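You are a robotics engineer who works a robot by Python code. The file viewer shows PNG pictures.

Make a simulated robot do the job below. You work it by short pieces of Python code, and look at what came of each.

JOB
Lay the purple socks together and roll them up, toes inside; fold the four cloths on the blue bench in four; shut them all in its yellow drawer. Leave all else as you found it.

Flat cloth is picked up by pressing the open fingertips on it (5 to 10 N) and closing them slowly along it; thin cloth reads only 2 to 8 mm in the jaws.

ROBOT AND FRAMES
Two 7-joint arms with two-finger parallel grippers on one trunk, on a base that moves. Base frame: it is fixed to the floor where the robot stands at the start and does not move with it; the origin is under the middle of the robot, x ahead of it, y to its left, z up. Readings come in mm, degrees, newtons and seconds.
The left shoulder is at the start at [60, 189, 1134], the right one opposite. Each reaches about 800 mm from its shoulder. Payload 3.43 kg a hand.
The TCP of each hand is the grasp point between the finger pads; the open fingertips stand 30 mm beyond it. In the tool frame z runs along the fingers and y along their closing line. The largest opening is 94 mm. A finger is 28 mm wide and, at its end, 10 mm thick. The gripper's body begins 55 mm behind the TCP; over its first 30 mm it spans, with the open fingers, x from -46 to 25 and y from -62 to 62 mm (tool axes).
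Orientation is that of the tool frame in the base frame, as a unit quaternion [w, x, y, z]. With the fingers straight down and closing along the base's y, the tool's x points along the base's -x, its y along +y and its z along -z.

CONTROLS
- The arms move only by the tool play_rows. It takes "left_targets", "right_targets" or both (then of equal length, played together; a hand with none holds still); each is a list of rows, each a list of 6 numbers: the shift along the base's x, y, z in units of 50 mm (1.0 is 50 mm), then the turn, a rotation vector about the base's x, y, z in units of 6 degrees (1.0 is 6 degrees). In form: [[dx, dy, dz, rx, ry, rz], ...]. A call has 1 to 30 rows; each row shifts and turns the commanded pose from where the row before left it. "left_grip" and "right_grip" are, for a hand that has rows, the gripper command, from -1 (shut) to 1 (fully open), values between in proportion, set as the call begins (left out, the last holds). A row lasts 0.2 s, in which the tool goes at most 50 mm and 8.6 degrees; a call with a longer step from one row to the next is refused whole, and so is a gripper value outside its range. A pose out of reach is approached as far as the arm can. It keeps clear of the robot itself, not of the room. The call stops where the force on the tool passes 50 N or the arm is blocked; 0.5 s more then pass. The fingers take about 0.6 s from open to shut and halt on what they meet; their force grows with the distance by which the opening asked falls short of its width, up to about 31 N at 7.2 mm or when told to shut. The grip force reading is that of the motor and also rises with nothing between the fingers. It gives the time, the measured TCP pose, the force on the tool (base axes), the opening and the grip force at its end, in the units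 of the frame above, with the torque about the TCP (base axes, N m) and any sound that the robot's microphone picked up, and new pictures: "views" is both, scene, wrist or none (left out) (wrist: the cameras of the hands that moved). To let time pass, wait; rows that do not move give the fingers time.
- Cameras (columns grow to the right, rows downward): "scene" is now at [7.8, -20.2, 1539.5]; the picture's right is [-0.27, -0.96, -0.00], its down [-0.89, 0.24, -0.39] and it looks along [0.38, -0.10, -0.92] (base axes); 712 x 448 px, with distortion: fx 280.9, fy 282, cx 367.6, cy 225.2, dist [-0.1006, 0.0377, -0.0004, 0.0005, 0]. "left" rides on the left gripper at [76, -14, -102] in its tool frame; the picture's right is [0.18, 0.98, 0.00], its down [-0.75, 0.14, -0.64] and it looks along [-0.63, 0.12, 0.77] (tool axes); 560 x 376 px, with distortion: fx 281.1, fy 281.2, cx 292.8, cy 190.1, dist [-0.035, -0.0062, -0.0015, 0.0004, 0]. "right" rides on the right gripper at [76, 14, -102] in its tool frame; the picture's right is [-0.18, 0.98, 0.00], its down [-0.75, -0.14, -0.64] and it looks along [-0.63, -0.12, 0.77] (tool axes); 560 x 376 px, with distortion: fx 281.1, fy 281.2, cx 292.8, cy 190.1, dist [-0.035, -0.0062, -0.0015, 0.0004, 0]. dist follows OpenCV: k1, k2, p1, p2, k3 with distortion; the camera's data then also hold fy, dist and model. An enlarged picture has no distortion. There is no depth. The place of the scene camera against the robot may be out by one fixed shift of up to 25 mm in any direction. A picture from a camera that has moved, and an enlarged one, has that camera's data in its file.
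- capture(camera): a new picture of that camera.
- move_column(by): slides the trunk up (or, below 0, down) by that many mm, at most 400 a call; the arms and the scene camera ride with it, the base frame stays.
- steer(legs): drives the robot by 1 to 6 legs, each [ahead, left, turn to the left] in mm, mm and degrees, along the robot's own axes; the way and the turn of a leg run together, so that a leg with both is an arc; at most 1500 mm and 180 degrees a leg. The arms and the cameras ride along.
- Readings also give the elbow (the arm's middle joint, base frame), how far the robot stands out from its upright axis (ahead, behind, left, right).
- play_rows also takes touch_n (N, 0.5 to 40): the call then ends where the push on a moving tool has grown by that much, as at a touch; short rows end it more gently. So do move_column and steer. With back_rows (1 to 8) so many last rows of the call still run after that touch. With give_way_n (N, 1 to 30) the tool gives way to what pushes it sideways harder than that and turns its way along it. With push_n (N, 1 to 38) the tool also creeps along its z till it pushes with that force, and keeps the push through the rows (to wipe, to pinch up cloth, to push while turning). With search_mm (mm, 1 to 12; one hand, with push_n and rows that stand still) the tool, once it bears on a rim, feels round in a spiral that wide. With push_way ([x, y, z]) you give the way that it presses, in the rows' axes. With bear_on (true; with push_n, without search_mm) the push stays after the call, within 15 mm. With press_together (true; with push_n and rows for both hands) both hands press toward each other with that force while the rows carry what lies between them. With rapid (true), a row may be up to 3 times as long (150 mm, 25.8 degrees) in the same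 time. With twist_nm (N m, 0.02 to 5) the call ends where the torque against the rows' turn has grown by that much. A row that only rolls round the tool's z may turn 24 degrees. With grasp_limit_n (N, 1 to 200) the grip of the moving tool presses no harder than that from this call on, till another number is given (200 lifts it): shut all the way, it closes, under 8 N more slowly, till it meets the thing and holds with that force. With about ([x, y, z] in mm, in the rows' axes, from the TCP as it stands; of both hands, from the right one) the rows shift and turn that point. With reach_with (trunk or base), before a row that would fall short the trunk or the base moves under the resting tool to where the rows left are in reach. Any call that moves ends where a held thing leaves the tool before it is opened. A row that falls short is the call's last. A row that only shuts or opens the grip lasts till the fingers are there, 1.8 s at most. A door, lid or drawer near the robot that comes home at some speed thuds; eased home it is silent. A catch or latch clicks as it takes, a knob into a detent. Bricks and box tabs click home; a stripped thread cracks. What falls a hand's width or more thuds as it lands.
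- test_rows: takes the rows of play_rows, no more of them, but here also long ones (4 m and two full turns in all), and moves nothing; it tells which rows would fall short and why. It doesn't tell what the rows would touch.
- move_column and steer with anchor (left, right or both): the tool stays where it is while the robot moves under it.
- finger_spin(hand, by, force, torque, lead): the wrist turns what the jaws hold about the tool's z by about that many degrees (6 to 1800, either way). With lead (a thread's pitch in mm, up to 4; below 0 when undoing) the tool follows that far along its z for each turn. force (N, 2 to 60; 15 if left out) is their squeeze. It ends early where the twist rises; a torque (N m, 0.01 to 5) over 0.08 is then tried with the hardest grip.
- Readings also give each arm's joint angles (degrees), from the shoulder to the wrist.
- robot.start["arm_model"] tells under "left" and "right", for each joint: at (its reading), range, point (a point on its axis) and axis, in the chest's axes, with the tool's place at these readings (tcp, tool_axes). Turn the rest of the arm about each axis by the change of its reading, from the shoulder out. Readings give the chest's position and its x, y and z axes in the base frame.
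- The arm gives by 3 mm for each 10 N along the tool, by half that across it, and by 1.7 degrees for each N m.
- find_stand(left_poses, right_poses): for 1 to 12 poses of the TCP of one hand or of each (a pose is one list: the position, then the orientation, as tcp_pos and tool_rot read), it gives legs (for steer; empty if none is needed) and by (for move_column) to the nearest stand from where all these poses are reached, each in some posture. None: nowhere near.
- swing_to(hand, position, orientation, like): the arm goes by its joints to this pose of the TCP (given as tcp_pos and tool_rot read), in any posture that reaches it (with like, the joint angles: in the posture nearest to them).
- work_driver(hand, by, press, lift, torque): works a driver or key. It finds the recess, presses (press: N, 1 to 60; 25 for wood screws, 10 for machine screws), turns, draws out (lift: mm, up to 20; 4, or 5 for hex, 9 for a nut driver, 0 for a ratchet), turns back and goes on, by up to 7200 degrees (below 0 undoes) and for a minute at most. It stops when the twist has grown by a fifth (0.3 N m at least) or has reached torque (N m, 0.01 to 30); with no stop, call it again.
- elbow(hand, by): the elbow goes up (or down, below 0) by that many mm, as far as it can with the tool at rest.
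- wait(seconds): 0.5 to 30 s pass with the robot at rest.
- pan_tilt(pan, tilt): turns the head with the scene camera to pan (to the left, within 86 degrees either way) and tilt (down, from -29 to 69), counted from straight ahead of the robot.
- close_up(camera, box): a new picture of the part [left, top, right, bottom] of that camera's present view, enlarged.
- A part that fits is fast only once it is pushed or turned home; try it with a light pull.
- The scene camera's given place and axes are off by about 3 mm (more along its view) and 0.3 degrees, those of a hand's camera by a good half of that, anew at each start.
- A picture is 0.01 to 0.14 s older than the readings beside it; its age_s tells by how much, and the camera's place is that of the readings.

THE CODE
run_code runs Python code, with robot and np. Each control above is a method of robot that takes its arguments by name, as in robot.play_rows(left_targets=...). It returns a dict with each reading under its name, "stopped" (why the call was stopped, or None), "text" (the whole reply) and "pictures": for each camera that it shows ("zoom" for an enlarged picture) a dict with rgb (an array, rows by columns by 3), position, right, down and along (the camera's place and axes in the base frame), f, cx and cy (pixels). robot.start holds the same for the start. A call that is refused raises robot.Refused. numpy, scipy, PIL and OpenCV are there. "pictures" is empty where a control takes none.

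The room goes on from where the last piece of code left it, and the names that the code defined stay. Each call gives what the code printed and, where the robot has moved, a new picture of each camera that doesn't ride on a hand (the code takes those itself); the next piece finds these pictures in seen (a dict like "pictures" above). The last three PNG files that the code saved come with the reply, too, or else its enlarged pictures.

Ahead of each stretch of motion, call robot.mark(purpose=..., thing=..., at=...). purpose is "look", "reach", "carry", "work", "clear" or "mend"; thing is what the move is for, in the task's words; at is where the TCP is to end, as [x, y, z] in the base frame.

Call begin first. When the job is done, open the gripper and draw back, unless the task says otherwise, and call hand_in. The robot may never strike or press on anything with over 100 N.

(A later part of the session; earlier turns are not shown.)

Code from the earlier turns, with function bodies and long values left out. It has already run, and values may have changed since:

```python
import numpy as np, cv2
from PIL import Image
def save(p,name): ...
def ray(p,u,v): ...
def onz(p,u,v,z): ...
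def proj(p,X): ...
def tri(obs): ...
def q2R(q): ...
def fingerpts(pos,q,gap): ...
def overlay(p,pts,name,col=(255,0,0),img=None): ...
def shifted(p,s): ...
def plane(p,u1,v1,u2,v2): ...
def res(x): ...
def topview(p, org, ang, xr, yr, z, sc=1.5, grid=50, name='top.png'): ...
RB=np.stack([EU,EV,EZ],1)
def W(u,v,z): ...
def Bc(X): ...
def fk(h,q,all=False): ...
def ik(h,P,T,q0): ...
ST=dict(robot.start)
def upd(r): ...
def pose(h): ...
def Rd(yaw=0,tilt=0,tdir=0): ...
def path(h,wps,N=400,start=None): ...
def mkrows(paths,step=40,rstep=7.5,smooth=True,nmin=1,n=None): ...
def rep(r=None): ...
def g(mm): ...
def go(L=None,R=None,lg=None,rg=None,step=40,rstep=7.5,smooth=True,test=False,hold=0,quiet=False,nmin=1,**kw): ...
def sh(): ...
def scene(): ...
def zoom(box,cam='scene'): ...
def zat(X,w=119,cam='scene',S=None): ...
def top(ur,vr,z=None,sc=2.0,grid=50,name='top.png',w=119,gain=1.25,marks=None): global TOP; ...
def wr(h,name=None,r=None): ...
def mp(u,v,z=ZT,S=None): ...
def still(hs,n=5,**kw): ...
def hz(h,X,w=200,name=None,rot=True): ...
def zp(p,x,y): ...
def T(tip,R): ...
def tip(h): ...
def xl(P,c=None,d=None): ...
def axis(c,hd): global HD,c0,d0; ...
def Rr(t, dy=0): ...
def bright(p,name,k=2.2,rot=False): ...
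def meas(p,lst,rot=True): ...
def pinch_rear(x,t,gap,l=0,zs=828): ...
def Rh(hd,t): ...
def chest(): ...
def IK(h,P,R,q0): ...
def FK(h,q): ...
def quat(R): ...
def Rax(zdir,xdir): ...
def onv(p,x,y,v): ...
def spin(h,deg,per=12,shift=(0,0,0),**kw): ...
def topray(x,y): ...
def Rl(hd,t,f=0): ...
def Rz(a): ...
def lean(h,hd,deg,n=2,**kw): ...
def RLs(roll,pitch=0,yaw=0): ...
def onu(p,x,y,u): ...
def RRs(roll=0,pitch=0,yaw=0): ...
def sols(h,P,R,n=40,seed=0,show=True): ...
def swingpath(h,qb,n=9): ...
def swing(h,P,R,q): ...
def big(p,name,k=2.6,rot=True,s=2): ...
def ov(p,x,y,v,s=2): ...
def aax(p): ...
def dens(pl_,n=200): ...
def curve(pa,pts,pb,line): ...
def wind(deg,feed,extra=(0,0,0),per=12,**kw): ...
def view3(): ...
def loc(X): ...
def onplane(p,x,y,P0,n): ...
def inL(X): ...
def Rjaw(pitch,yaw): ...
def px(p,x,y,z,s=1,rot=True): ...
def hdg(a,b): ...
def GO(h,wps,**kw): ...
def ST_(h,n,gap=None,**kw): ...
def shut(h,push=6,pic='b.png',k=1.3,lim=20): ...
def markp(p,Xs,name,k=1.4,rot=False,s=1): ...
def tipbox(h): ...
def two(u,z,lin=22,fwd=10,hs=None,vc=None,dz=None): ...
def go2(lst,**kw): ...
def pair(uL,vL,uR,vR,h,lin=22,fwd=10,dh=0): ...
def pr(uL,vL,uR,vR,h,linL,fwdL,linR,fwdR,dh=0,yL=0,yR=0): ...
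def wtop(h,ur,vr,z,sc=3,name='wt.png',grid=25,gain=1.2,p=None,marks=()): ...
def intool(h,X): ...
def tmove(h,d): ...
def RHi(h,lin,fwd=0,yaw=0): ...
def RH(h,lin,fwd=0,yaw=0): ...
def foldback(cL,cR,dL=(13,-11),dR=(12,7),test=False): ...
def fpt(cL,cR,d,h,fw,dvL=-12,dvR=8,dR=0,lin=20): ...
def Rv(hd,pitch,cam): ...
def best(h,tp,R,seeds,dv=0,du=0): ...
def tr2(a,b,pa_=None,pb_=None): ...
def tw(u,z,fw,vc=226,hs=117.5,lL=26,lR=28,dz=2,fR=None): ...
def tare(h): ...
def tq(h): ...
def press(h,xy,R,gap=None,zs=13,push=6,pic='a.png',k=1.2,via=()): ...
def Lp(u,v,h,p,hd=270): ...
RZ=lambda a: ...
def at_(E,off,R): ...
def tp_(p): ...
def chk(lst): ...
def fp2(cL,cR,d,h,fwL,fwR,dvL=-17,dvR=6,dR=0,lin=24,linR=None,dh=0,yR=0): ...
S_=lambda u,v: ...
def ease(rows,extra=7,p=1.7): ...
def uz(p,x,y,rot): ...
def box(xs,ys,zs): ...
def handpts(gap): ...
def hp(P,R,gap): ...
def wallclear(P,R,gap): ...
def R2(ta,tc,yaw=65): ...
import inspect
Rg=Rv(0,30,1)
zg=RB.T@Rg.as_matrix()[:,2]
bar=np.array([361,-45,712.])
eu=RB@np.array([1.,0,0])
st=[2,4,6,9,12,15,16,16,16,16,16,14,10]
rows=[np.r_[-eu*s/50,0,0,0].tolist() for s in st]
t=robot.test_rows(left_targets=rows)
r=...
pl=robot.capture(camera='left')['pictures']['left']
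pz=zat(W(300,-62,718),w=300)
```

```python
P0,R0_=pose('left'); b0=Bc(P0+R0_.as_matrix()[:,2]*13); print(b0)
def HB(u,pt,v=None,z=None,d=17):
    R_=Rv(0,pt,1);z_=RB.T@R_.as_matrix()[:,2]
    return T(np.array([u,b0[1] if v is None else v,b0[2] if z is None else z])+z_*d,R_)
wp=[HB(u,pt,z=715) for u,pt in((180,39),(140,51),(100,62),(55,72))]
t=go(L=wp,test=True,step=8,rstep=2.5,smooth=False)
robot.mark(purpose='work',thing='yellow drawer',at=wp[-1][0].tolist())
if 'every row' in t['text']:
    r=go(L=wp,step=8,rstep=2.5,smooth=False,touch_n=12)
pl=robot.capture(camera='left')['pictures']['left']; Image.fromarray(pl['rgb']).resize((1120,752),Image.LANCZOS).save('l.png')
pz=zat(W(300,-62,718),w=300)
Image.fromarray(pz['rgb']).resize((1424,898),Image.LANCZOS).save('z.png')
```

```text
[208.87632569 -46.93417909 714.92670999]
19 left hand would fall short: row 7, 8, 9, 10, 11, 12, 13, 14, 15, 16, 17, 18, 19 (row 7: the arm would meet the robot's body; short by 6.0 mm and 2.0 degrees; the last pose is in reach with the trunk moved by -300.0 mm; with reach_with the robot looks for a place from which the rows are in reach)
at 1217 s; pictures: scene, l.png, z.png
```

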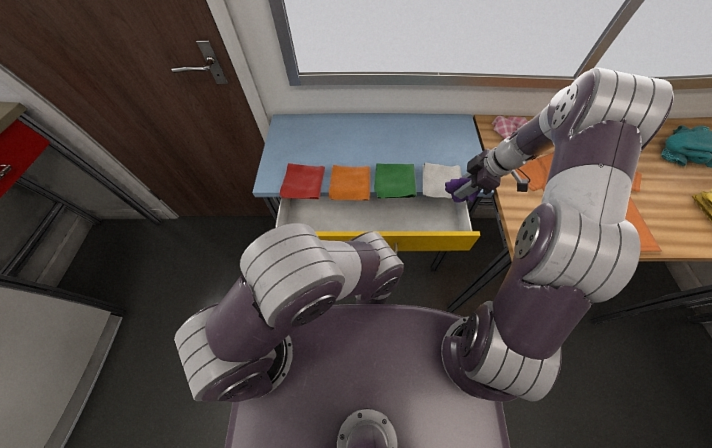

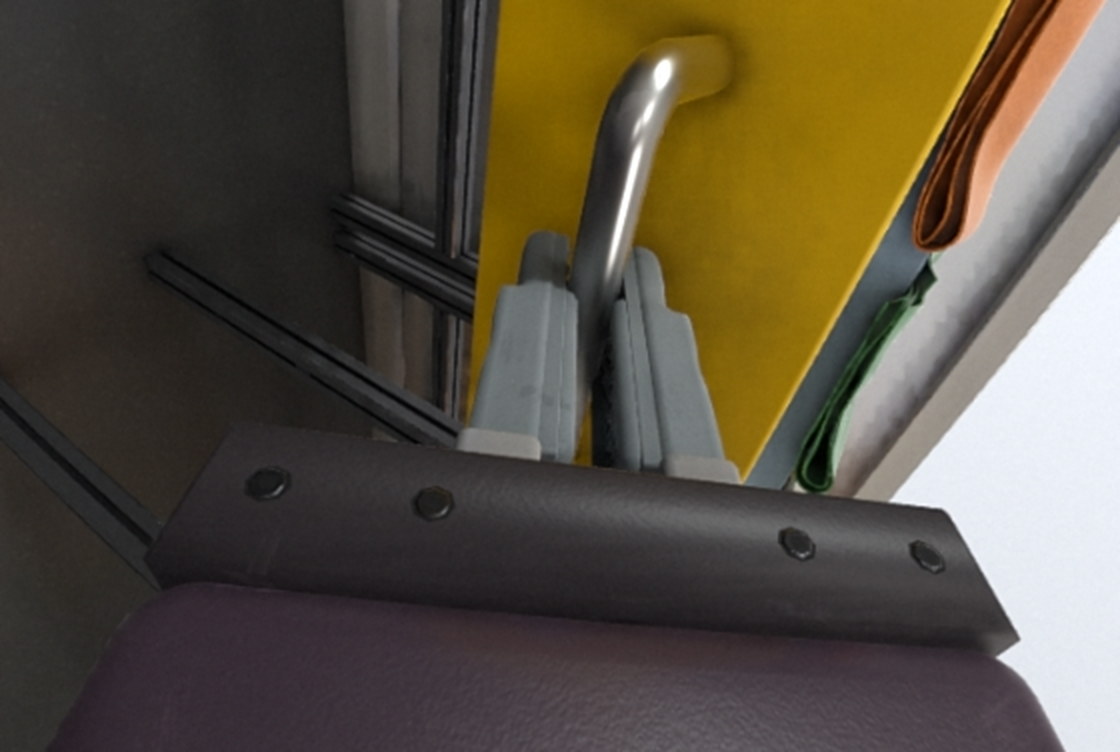

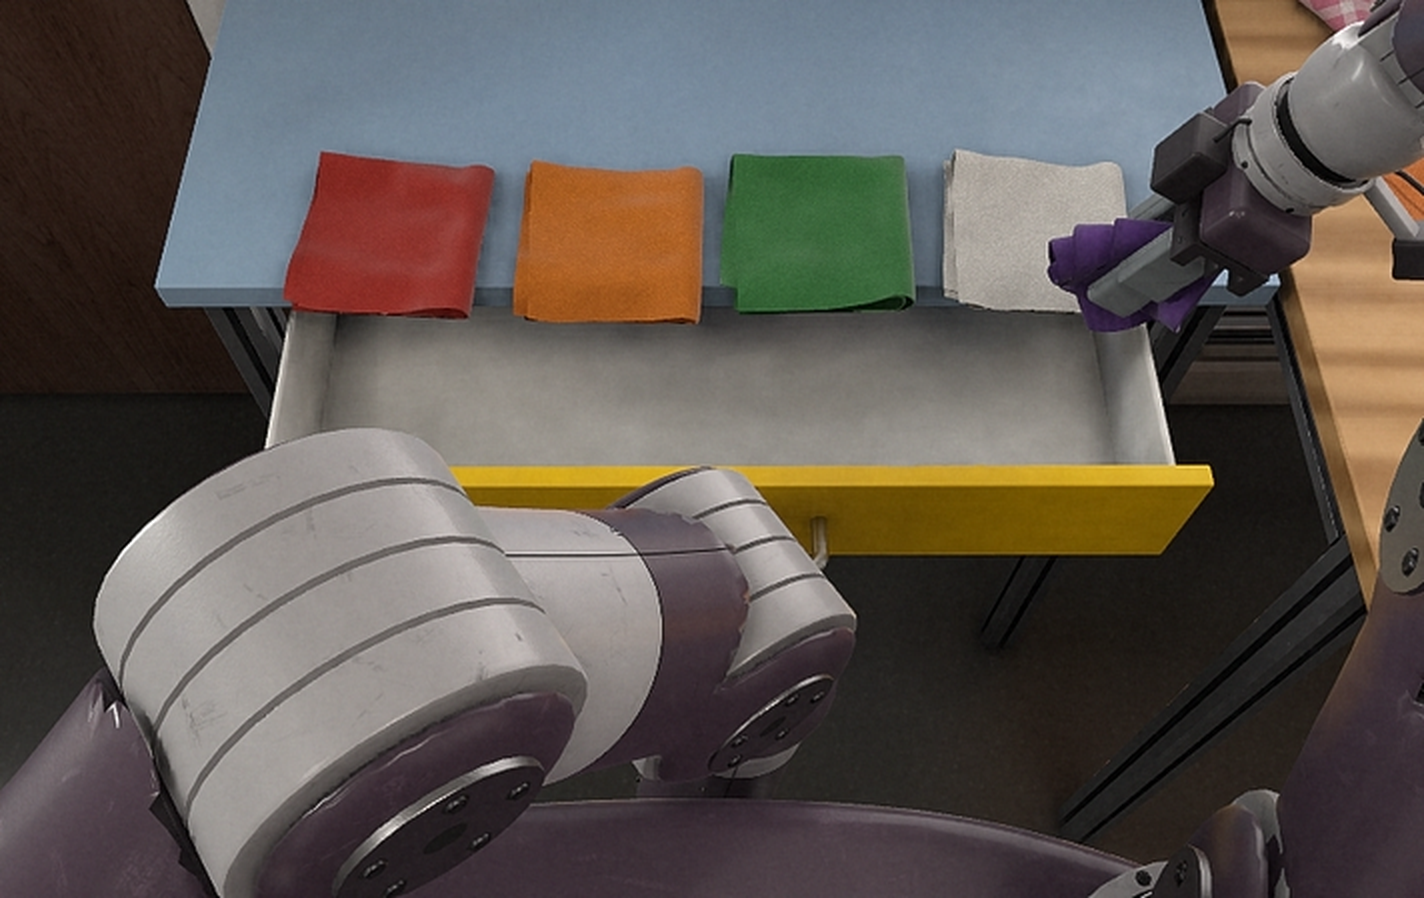

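```python
for sch in [((185,45),(150,62),(110,78),(60,88)),((180,33),(140,36),(100,36),(60,36)),((195,50),(170,68),(130,82),(60,90))]:
    wp=[HB(u,pt,z=715) for u,pt in sch]
    t=go(L=wp,test=True,step=8,rstep=3,smooth=False)
print(ST['left_elbow'] if 'left_elbow' in ST else [k for k in ST])
```

```text
22 every row is in reach
19 left hand would fall short: row 4, 5, 6, 7, 8, 9, 10, 11, 12, 13, 14, 15, 16, 17, 18, 19 (row 4: the arm would meet the robot's body; short by 7.0 mm and 1.0 degrees; the last pose is in reach with the trunk moved by -50.0 mm; with reach_with the robot looks for a place from which the rows are in reach)
26 every row is in reach
[1.1, -46.9, 1099.1]
at 1217 s; pictures: scene
```

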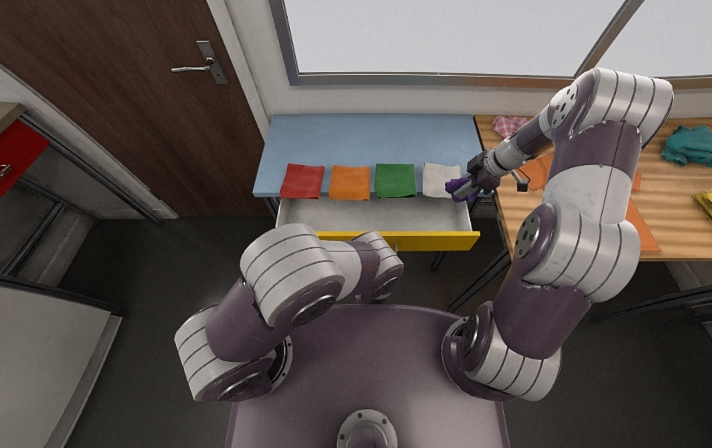

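```python
print(onu(pz,1213/2,486/2,246),onu(pz,1161/2,554/2,246))
wp=[HB(u,pt,z=715) for u,pt in ((185,45),(150,62),(110,77),(60,85))]
t=go(L=wp,test=True,step=8,rstep=3,smooth=False)
for p,(u,pt) in zip(wp,((185,45),(150,62),(110,77),(60,85))):
    H=hp(p[0],p[1],12); m=H[:,0]>u+30; print(u,pt,H[m][:,2].min() if m.any() else None)
```

```text
[ 246. -394.  761.] [ 246. -394.  653.]
22 every row is in reach
185 45 None
150 62 None
110 77 792.5047171225892
60 85 787.0990266076216
at 1217 s; pictures: scene
```

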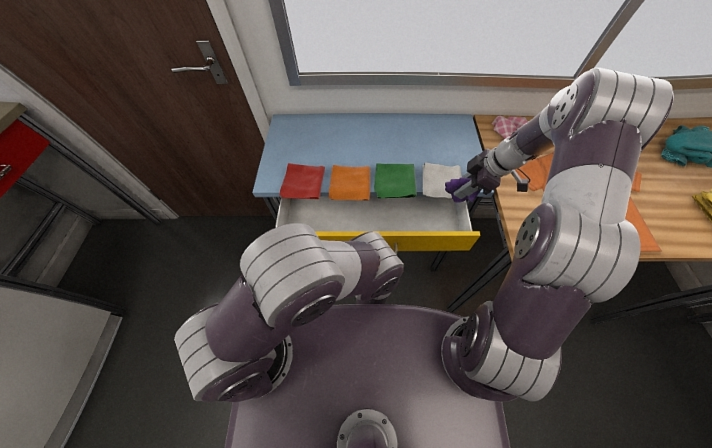

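```python
robot.mark(purpose='work',thing='yellow drawer',at=wp[-1][0].tolist())
r=go(L=wp,step=8,rstep=3,smooth=False,touch_n=12)
pl=robot.capture(camera='left')['pictures']['left']; Image.fromarray(pl['rgb']).resize((1120,752),Image.LANCZOS).save('l.png')
pz=zat(W(300,-62,718),w=300)
Image.fromarray(pz['rgb']).resize((1424,898),Image.LANCZOS).save('z.png')
```

```text
left: uvz [ 84.5 -47.5 728.9] z[ 0.15 -0.01 -0.99] y[0.99 0.01 0.15] F [ 2.7 -0.9 -1.2] gap 11.8 gf 30.8 q [-50, 29, 72, 81, 40, -10, -79]
right: uvz [ 313.5 -308.6  931.3] z[ 0.13  0.37 -0.92] y[-0.96  0.27 -0.03] F [-0.1  0.3 -0.2] gap 23.0 gf 9.3 q [21, 35, 20, 90, 36, 42, -125]
t 1223.0 stopped stopped in row 21 (left hand): the force on the tool changed by as much as was asked; the commanded pose now lies on the row's line, as far along as the tool got
["left joints allow a turn about the tool's z of: [110.0, -330.0]", "stopped in row 21 (left hand): the force on the tool changed by as much as was asked; the commanded pose now lies on the row's line, as far along as the tool got"]
at 1223 s; pictures: scene, l.png, z.png
```

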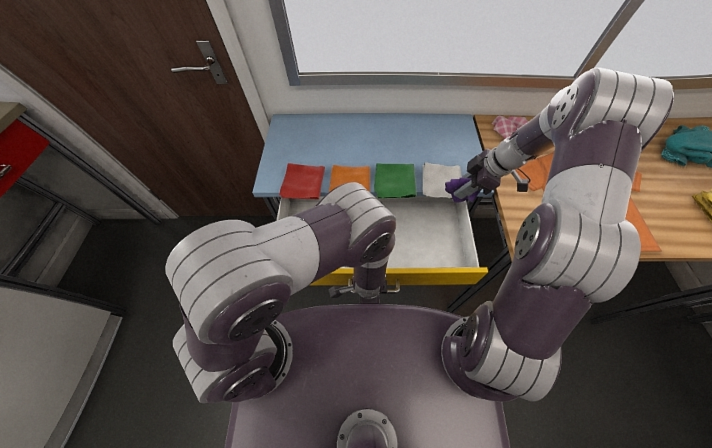

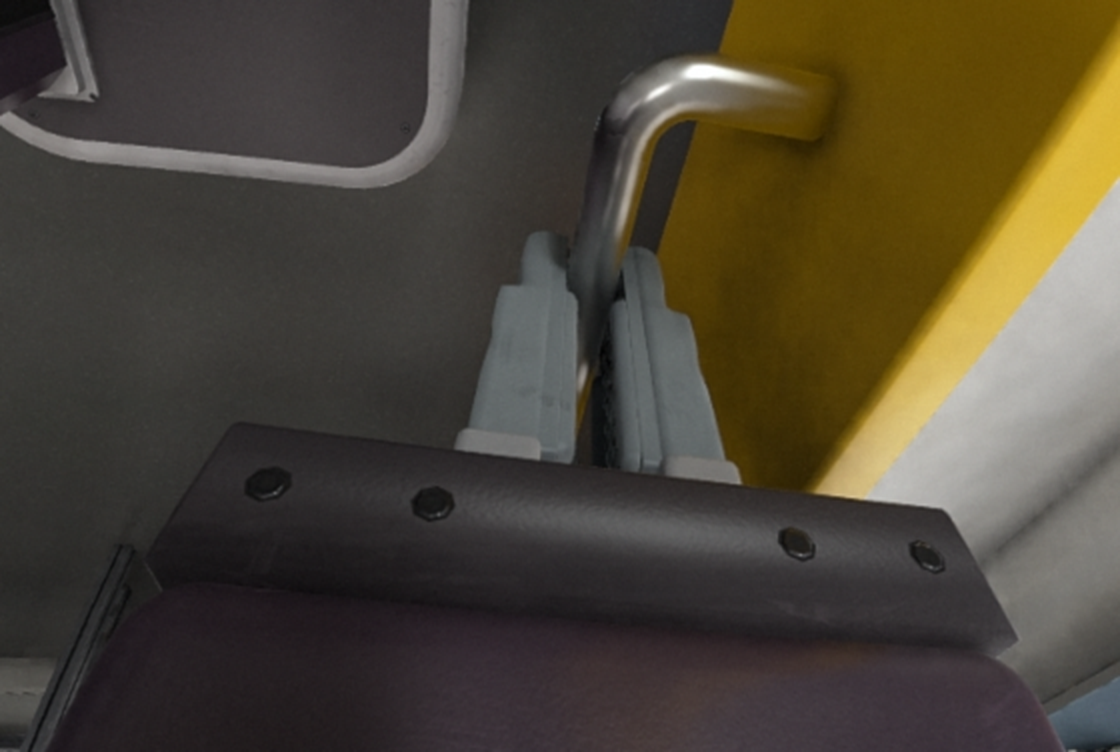

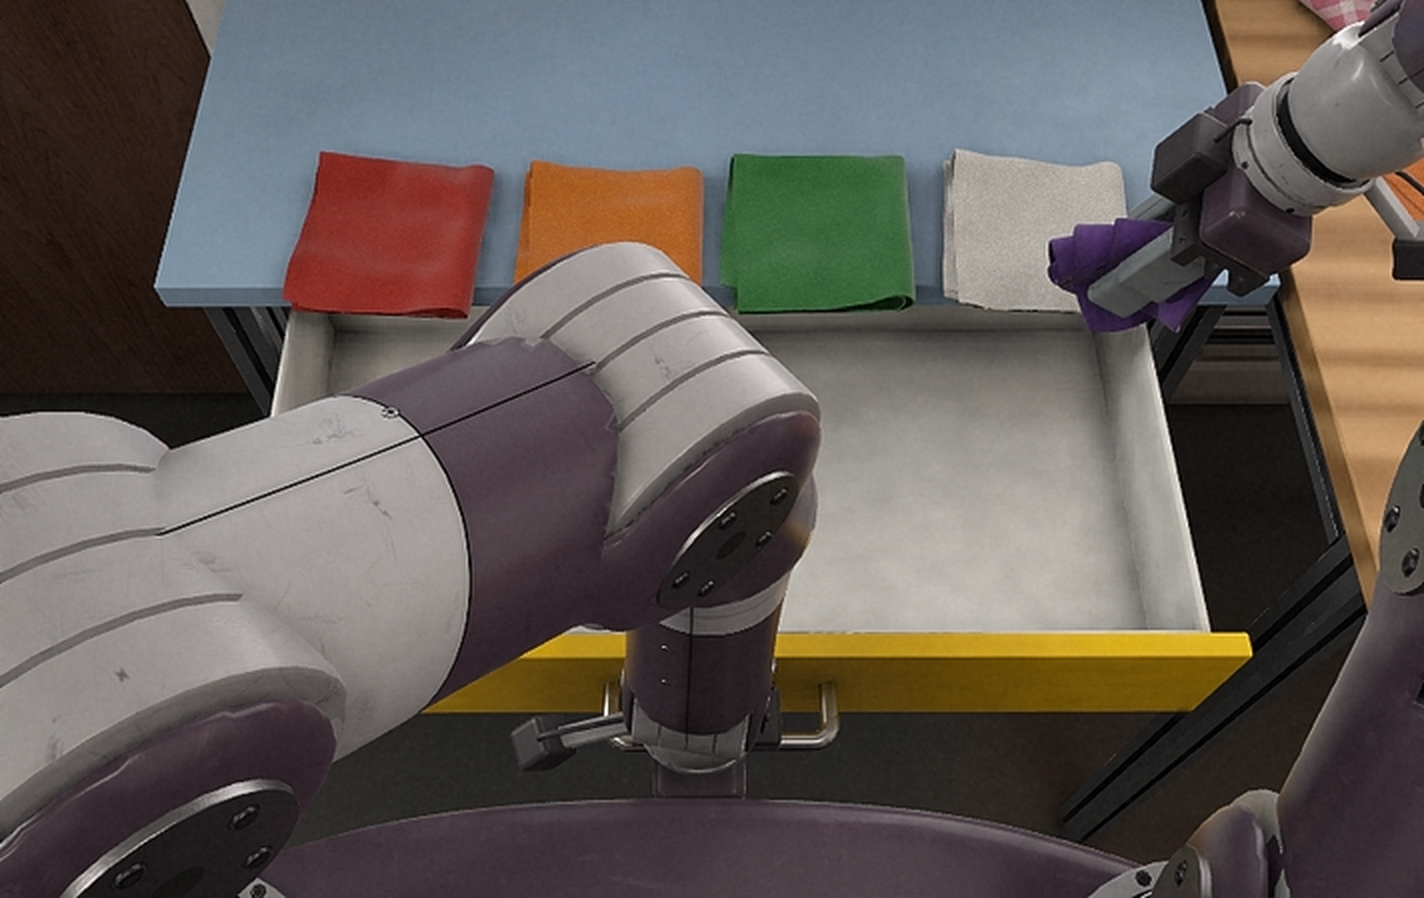

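```python
print('front top',onu(pz,1252/2,656/2,123),'bottom',onu(pz,1193/2,711/2,123))
print('inner top edge',Bc(onz(pz,1245/2,633/2,761)).round())
for z in (740,750,760): print(z,'side top R',Bc(onz(pz,1204/2,630/2,z)).round(),Bc(onz(pz,1150/2,330/2,z)).round(),'L',Bc(onz(pz,274/2,410/2,z)).round())
for z in (655,665,675): print(z,'floor R',Bc(onz(pz,1147/2,628/2,z)).round(),Bc(onz(pz,1096/2,333/2,z)).round(),'L',Bc(onz(pz,332/2,331/2,z)).round())
pa=zat(W(300,-300,718),w=140);Image.fromarray(pa['rgb']).resize((1424,898),Image.LANCZOS).save('a.png')
pr=robot.capture(camera='right')['pictures']['right']; Image.fromarray(pr['rgb']).resize((1120,752),Image.LANCZOS).save('r.png')
```

```text
front top [ 123. -389.  772.] bottom [ 123. -390.  664.]
inner top edge [ 142. -393.  761.]
740 side top R [ 152. -377.  740.] [ 387. -384.  740.] L [320. 250. 740.]
750 side top R [ 149. -373.  750.] [ 380. -380.  750.] L [314. 246. 750.]
760 side top R [ 145. -368.  760.] [ 373. -376.  760.] L [308. 242. 760.]
655 floor R [ 187. -372.  655.] [ 442. -376.  655.] L [446. 246. 655.]
665 floor R [ 183. -369.  665.] [ 435. -373.  665.] L [439. 243. 665.]
675 floor R [ 179. -365.  675.] [ 429. -369.  675.] L [432. 240. 675.]
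at 1223 s; pictures: a.png, r.png
```

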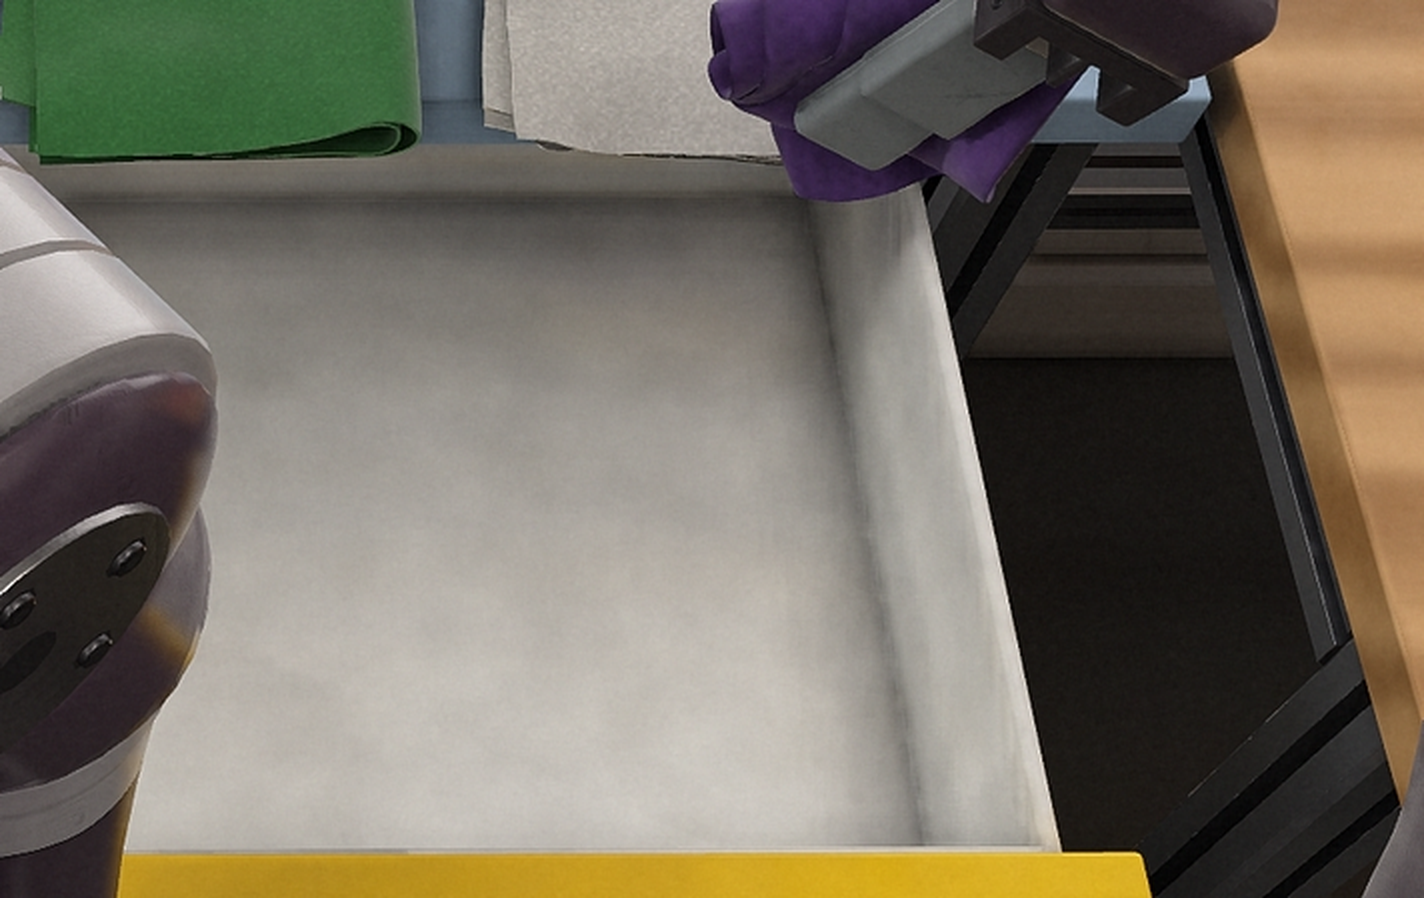

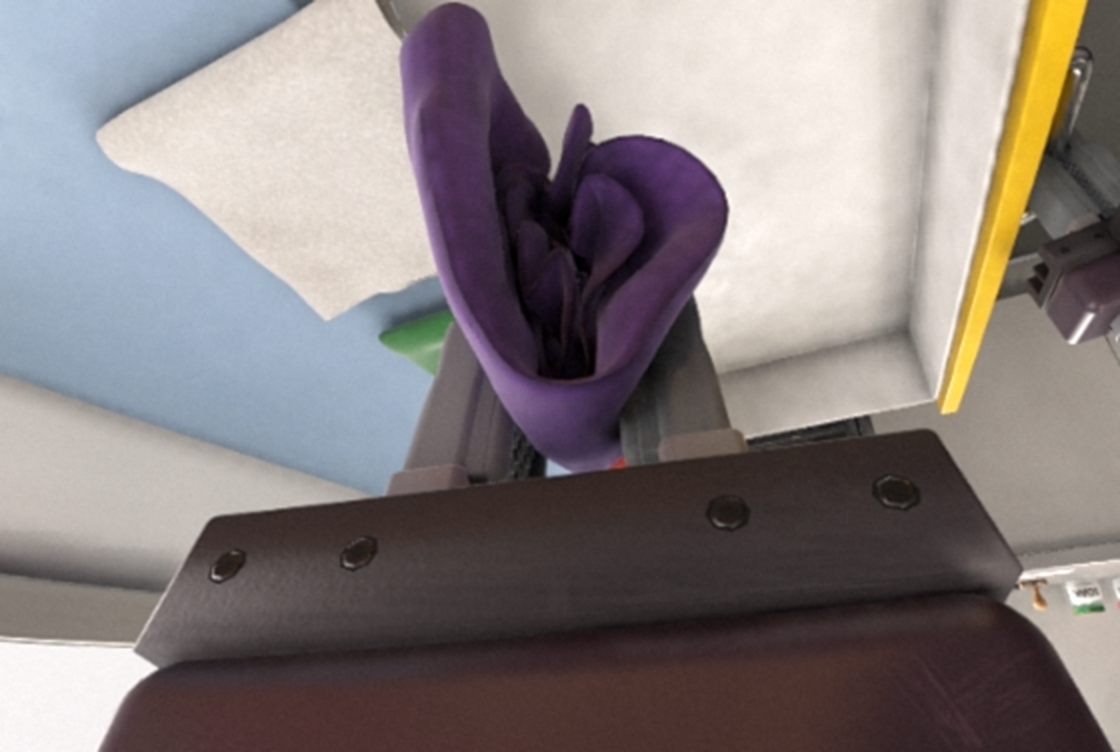

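```python
o,d=ray(pr,908/2,328/2);o=Bc(o);d=Bc(d)
for v in (235,241,247): print('floor corner',(o+d*(v-o[1])/d[1]).round())
o,d=ray(pr,937/2,398/2);o=Bc(o);d=Bc(d)
for v in (235,241,247): print('rim corner',(o+d*(v-o[1])/d[1]).round())
print('floor front edge', onu(pr,925/2,150/2,143), onu(pr,938/2,20/2,143))
def CL(u,v,z,p,hd=0,cam=1): return T((u,v,z),Rv(hd,p,cam))
tl=tip('left');print(tl)
wp=[CL(82,-47,745,81),CL(92,-42,795,77),CL(170,30,835,55),CL(265,125,835,30),CL(330,168,812,15,-3)]
t=go(L=wp,test=True)
q=np.array(ST['left_joint angles'],float)
for p in wp+[CL(382,168,800,15,-3),CL(320,165,880,40),CL(350,160,770,30),CL(270,160,688,55)]:
    q,e=IK('left',p[0],p[1],q);print(q.round(0),round(e,1))
```

```text
floor corner [152. 235. 671.]
floor corner [151. 241. 668.]
floor corner [150. 247. 665.]
rim corner [148. 235. 760.]
rim corner [147. 241. 758.]
rim corner [145. 247. 756.]
floor front edge [143. -18. 650.] [ 143. -134.  656.]
[ 89.06627781 -47.75238537 699.24444621]
11 every row is in reach
[-51.  23.  64.  94.  45. -10. -83.] 0.0
[-52.  18.  55. 108.  51. -13. -89.] 0.0
[-39.   7.  66. 112.  35. -39. -84.] 0.0
[ -8.  18.  80.  95.   7. -73. -88.] 0.0
[  8.  40.  78.  71. -11. -84. -92.] 0.0
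[  7.  47.  71.  63. -10. -76. -90.] 0.0
[  4.  12.  61. 103.  -4. -46. -90.] 0.0
[  3.  44.  64.  77.  -2. -66. -90.] 0.0
[  3.  47.  61.  81.  -2. -44. -91.] 0.0
at 1223 s; pictures: scene
```

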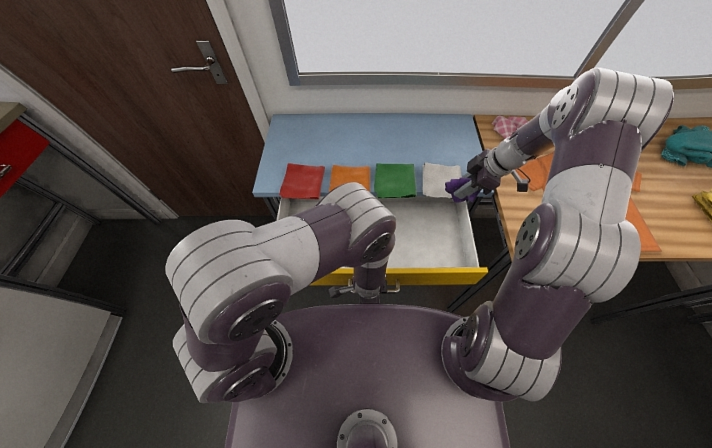

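```python
robot.mark(purpose='clear',thing='yellow drawer handle',at=wp[1][0].tolist())
ST_('left',2,gap=24,quiet=True)
r=go(L=wp[:2],step=32,quiet=True)
robot.mark(purpose='reach',thing='red cloth',at=CL(382,168,800,15,-3)[0].tolist())
r=go(L=wp[2:],lg=52,step=38,rstep=7)
pl=robot.capture(camera='left')['pictures']['left']; Image.fromarray(pl['rgb']).resize((1120,752),Image.LANCZOS).save('l.png')
pz=zat(W(380,150,790),w=130)
Image.fromarray(pz['rgb']).resize((1424,898),Image.LANCZOS).save('z.png')
```

```text
left: uvz [300.7 170.4 819.6] z[ 0.96 -0.06 -0.26] y[ 0.26 -0.01  0.97] F [-0.5  0.1 -0.4] gap 51.9 gf 0.1 q [9, 37, 82, 68, -12, -83, -92]
right: uvz [ 313.3 -307.   931.9] z[ 0.14  0.37 -0.92] y[-0.96  0.27 -0.04] F [-0.1  0.7  0.2] gap 23.0 gf 9.2 q [21, 36, 17, 92, 36, 41, -125]
t 1227.2 stopped None
["left joints allow a turn about the tool's z of: [80.0, -260.0]"]
at 1227 s; pictures: scene, l.png, z.png
```

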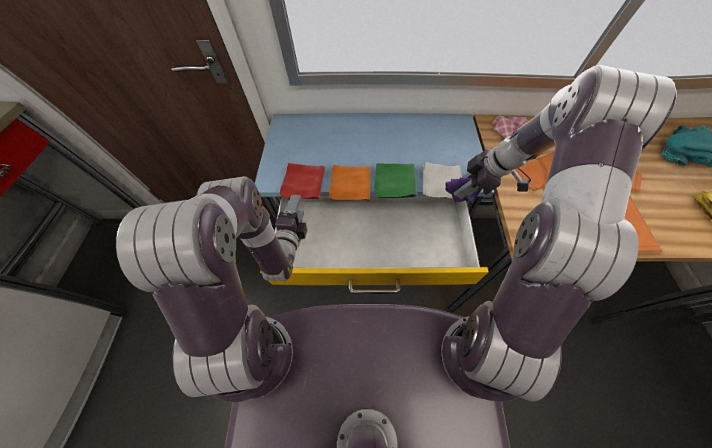

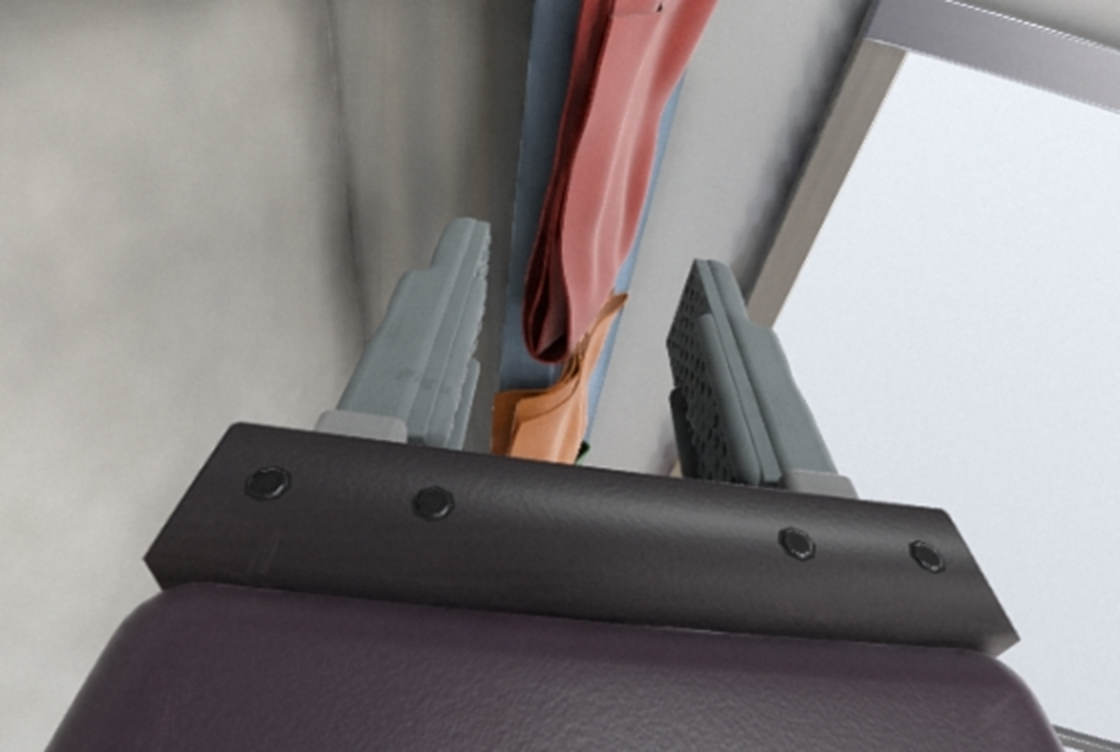

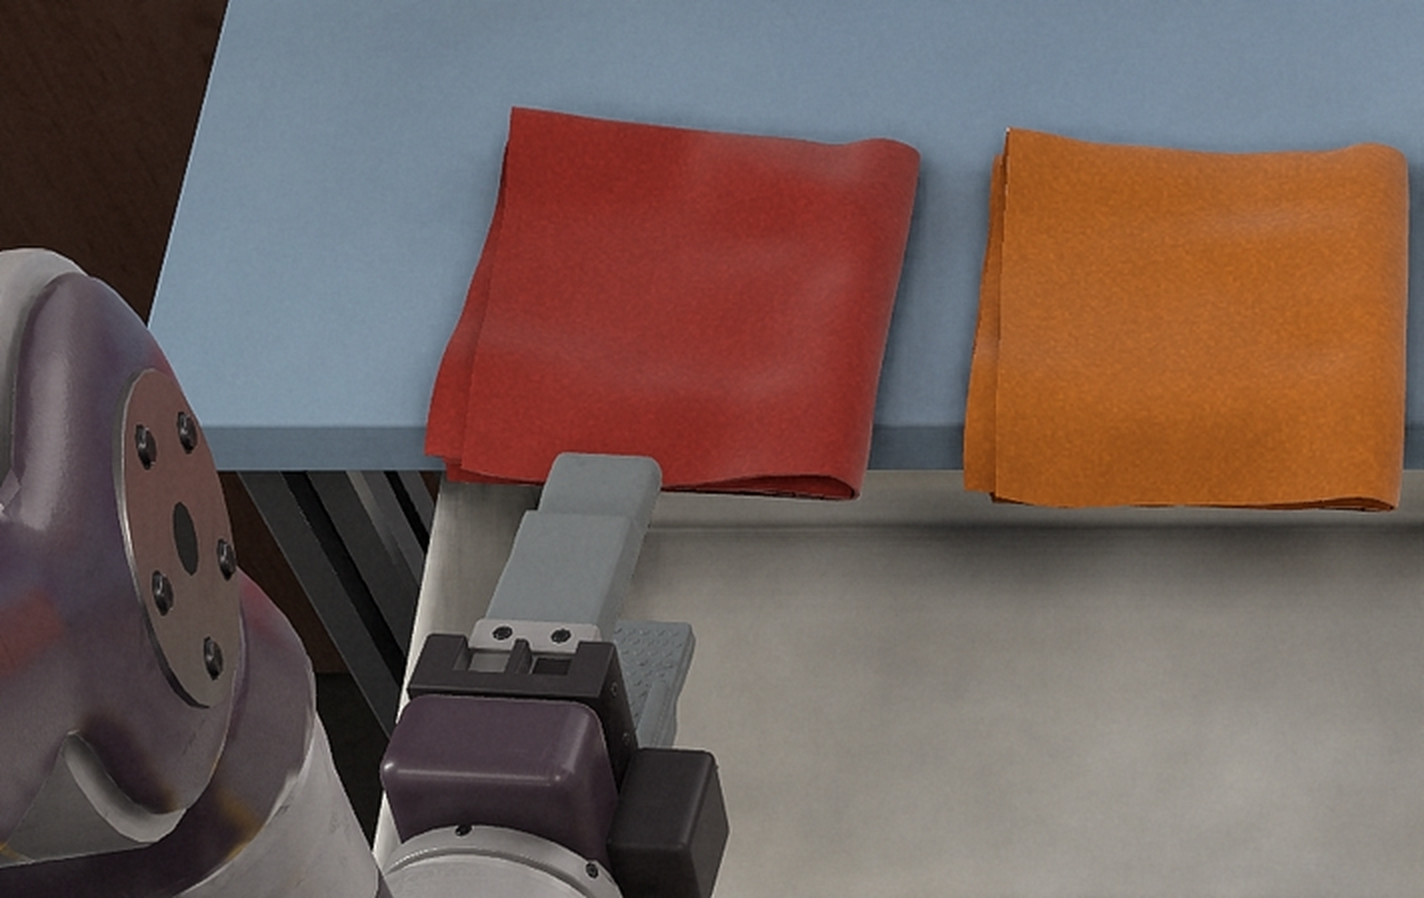

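```python
def onv(p,x,y,v):
    o,d=ray(p,x,y);o=Bc(o);d=Bc(d);return (o+d*(v-o[1])/d[1]).round(1)
def mk(p,pts,name):
    im=cv2.resize(p['rgb'],None,fx=2,fy=2,interpolation=cv2.INTER_CUBIC)
    for X,c in pts:
        a=proj(p,W(*X))[0]*2; cv2.circle(im,(int(a[0]),int(a[1])),3,c,-1)
    Image.fromarray(im).save(name)
pts=[((385.5,v,777),(255,255,0)) for v in range(60,220,20)]+[((385.5,v,797),(0,255,255)) for v in range(60,220,20)]+[((362,v,799),(0,255,0)) for v in (154,168,182)]
mk(pl,pts,'l.png')
print(Bc(onz(pz,428/2,455/2,799)).round(),Bc(onz(pz,464/2,470/2,803)).round(),Bc(onz(pz,860/2,490/2,803)).round(),Bc(onz(pz,512/2,107/2,803)).round(),Bc(onz(pz,920/2,155/2,803)).round(),Bc(onz(pz,300/2,427/2,797)).round())
```

```text
[373. 234. 799.] [364. 221. 803.] [357. 105. 803.] [505. 227. 803.] [485.  97. 803.] [385. 275. 797.]
at 1227 s; pictures: l.png
```

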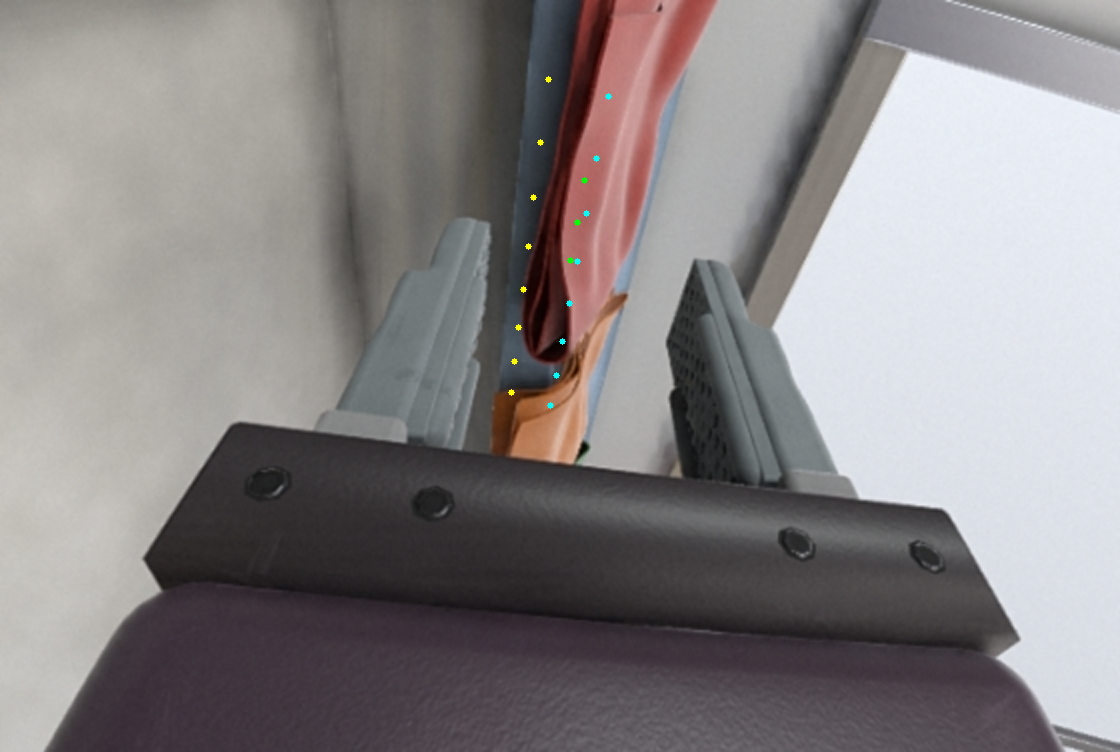

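```python
tare('left') if 'h' in inspect.signature(tare).parameters else None
r=go(L=[CL(382,165,798,15,-3)],step=16,quiet=True)
print(tip('left'),Bc(ST['left_contact_force']))
r=ST_('left',5,gap=0,grasp_limit_n=22)
pl=robot.capture(camera='left')['pictures']['left']; Image.fromarray(pl['rgb']).resize((1120,752),Image.LANCZOS).save('l.png')
pz=zat(W(380,150,790),w=130)
Image.fromarray(pz['rgb']).resize((1424,898),Image.LANCZOS).save('z.png')
```

```text
[382.26149131 165.22060131 796.8893298 ] [-0.66730887  0.0685483  -0.1       ]
left: uvz [354.2 166.3 806.4] z[ 0.97 -0.05 -0.25] y[ 0.25 -0.01  0.97] F [-1.1 -0.3  3.8] gap 4.6 gf 19.6 q [6, 46, 75, 59, -9, -75, -90]
right: uvz [ 313.3 -307.7  931.7] z[ 0.13  0.37 -0.92] y[-0.96  0.27 -0.03] F [-0.6  0.4  0.3] gap 23.0 gf 9.1 q [21, 36, 17, 92, 36, 42, -125]
t 1231.1 stopped None
["left joints allow a turn about the tool's z of: [80.0, -260.0]"]
at 1231 s; pictures: scene, l.png, z.png
```

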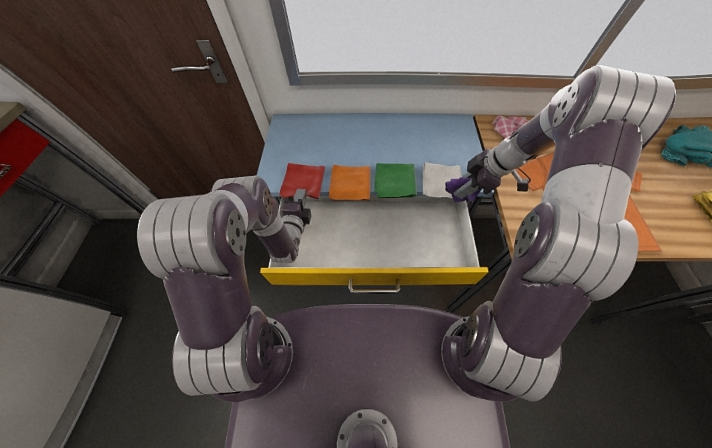

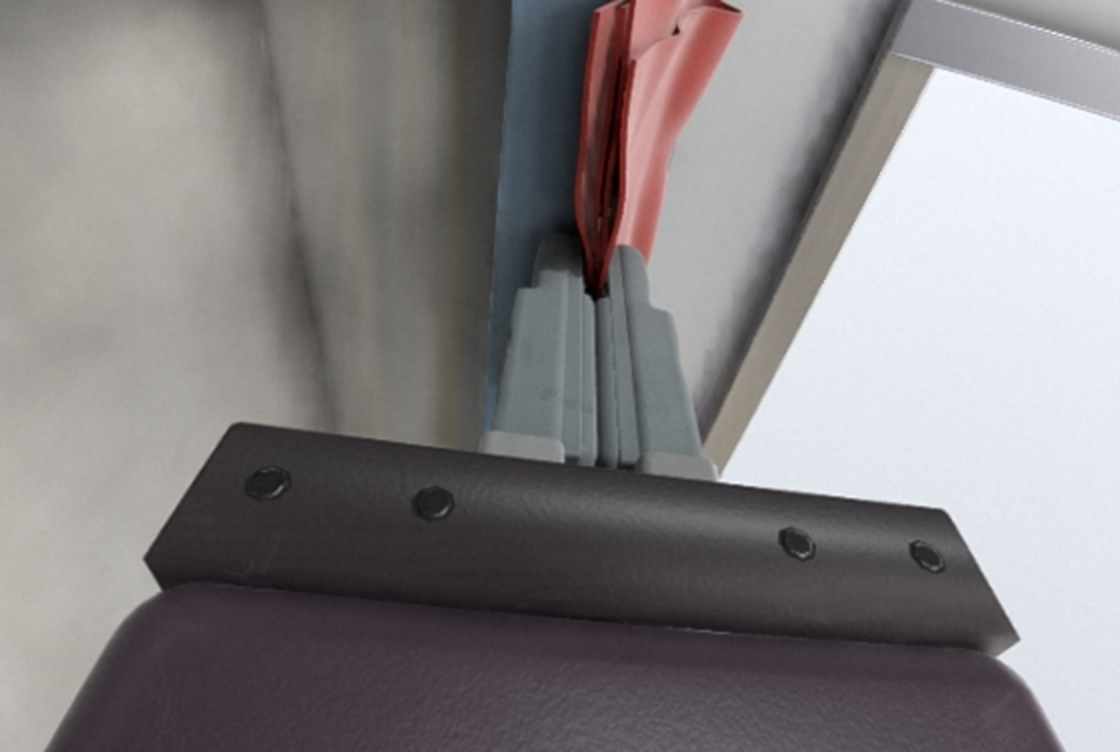

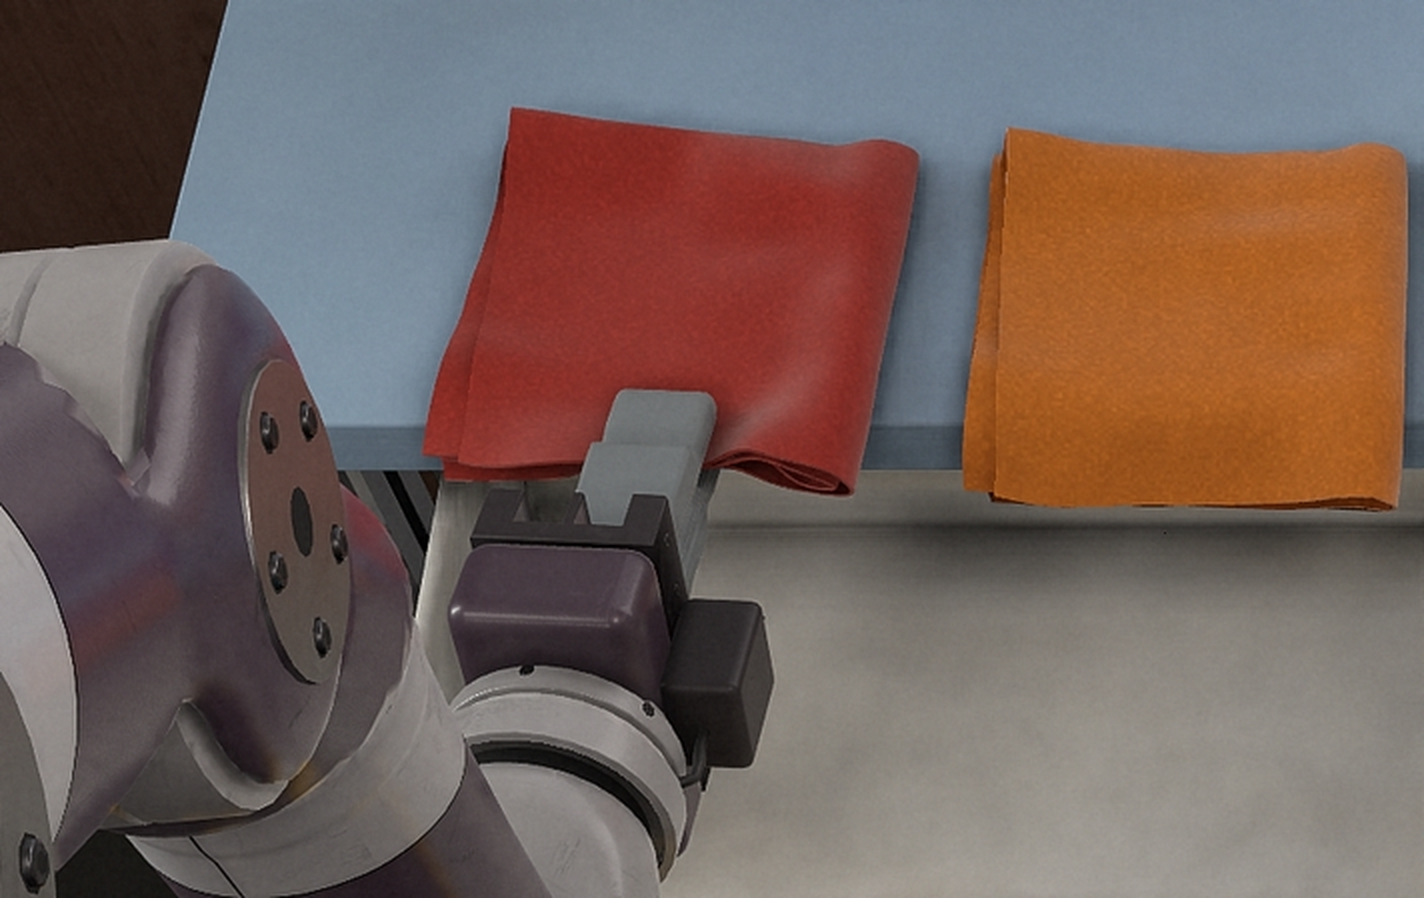

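```python
robot.mark(purpose='carry',thing='red cloth',at=CL(270,160,688,55)[0].tolist())
r=go(L=[CL(368,165,815,18,-2),CL(338,163,850,25,0),CL(312,161,872,30,0)],step=14)
pl=robot.capture(camera='left')['pictures']['left']; Image.fromarray(pl['rgb']).resize((1120,752),Image.LANCZOS).save('l.png')
pz=zat(W(360,150,810),w=130)
Image.fromarray(pz['rgb']).resize((1424,898),Image.LANCZOS).save('z.png')
```

```text
left: uvz [285.3 161.1 885.1] z[ 0.86  0.01 -0.51] y[ 0.51 -0.    0.86] F [-0.4  0.3 -0.8] gap 4.6 gf 19.1 q [3, 10, 76, 95, -3, -60, -90]
right: uvz [ 313.4 -307.6  931.7] z[ 0.13  0.37 -0.92] y[-0.96  0.27 -0.03] F [-0.2  0.2  0.1] gap 23.0 gf 9.0 q [21, 36, 17, 92, 36, 42, -125]
t 1233.4 stopped None
["left joints allow a turn about the tool's z of: [80.0, -260.0]"]
at 1235 s; pictures: scene, l.png, z.png
```

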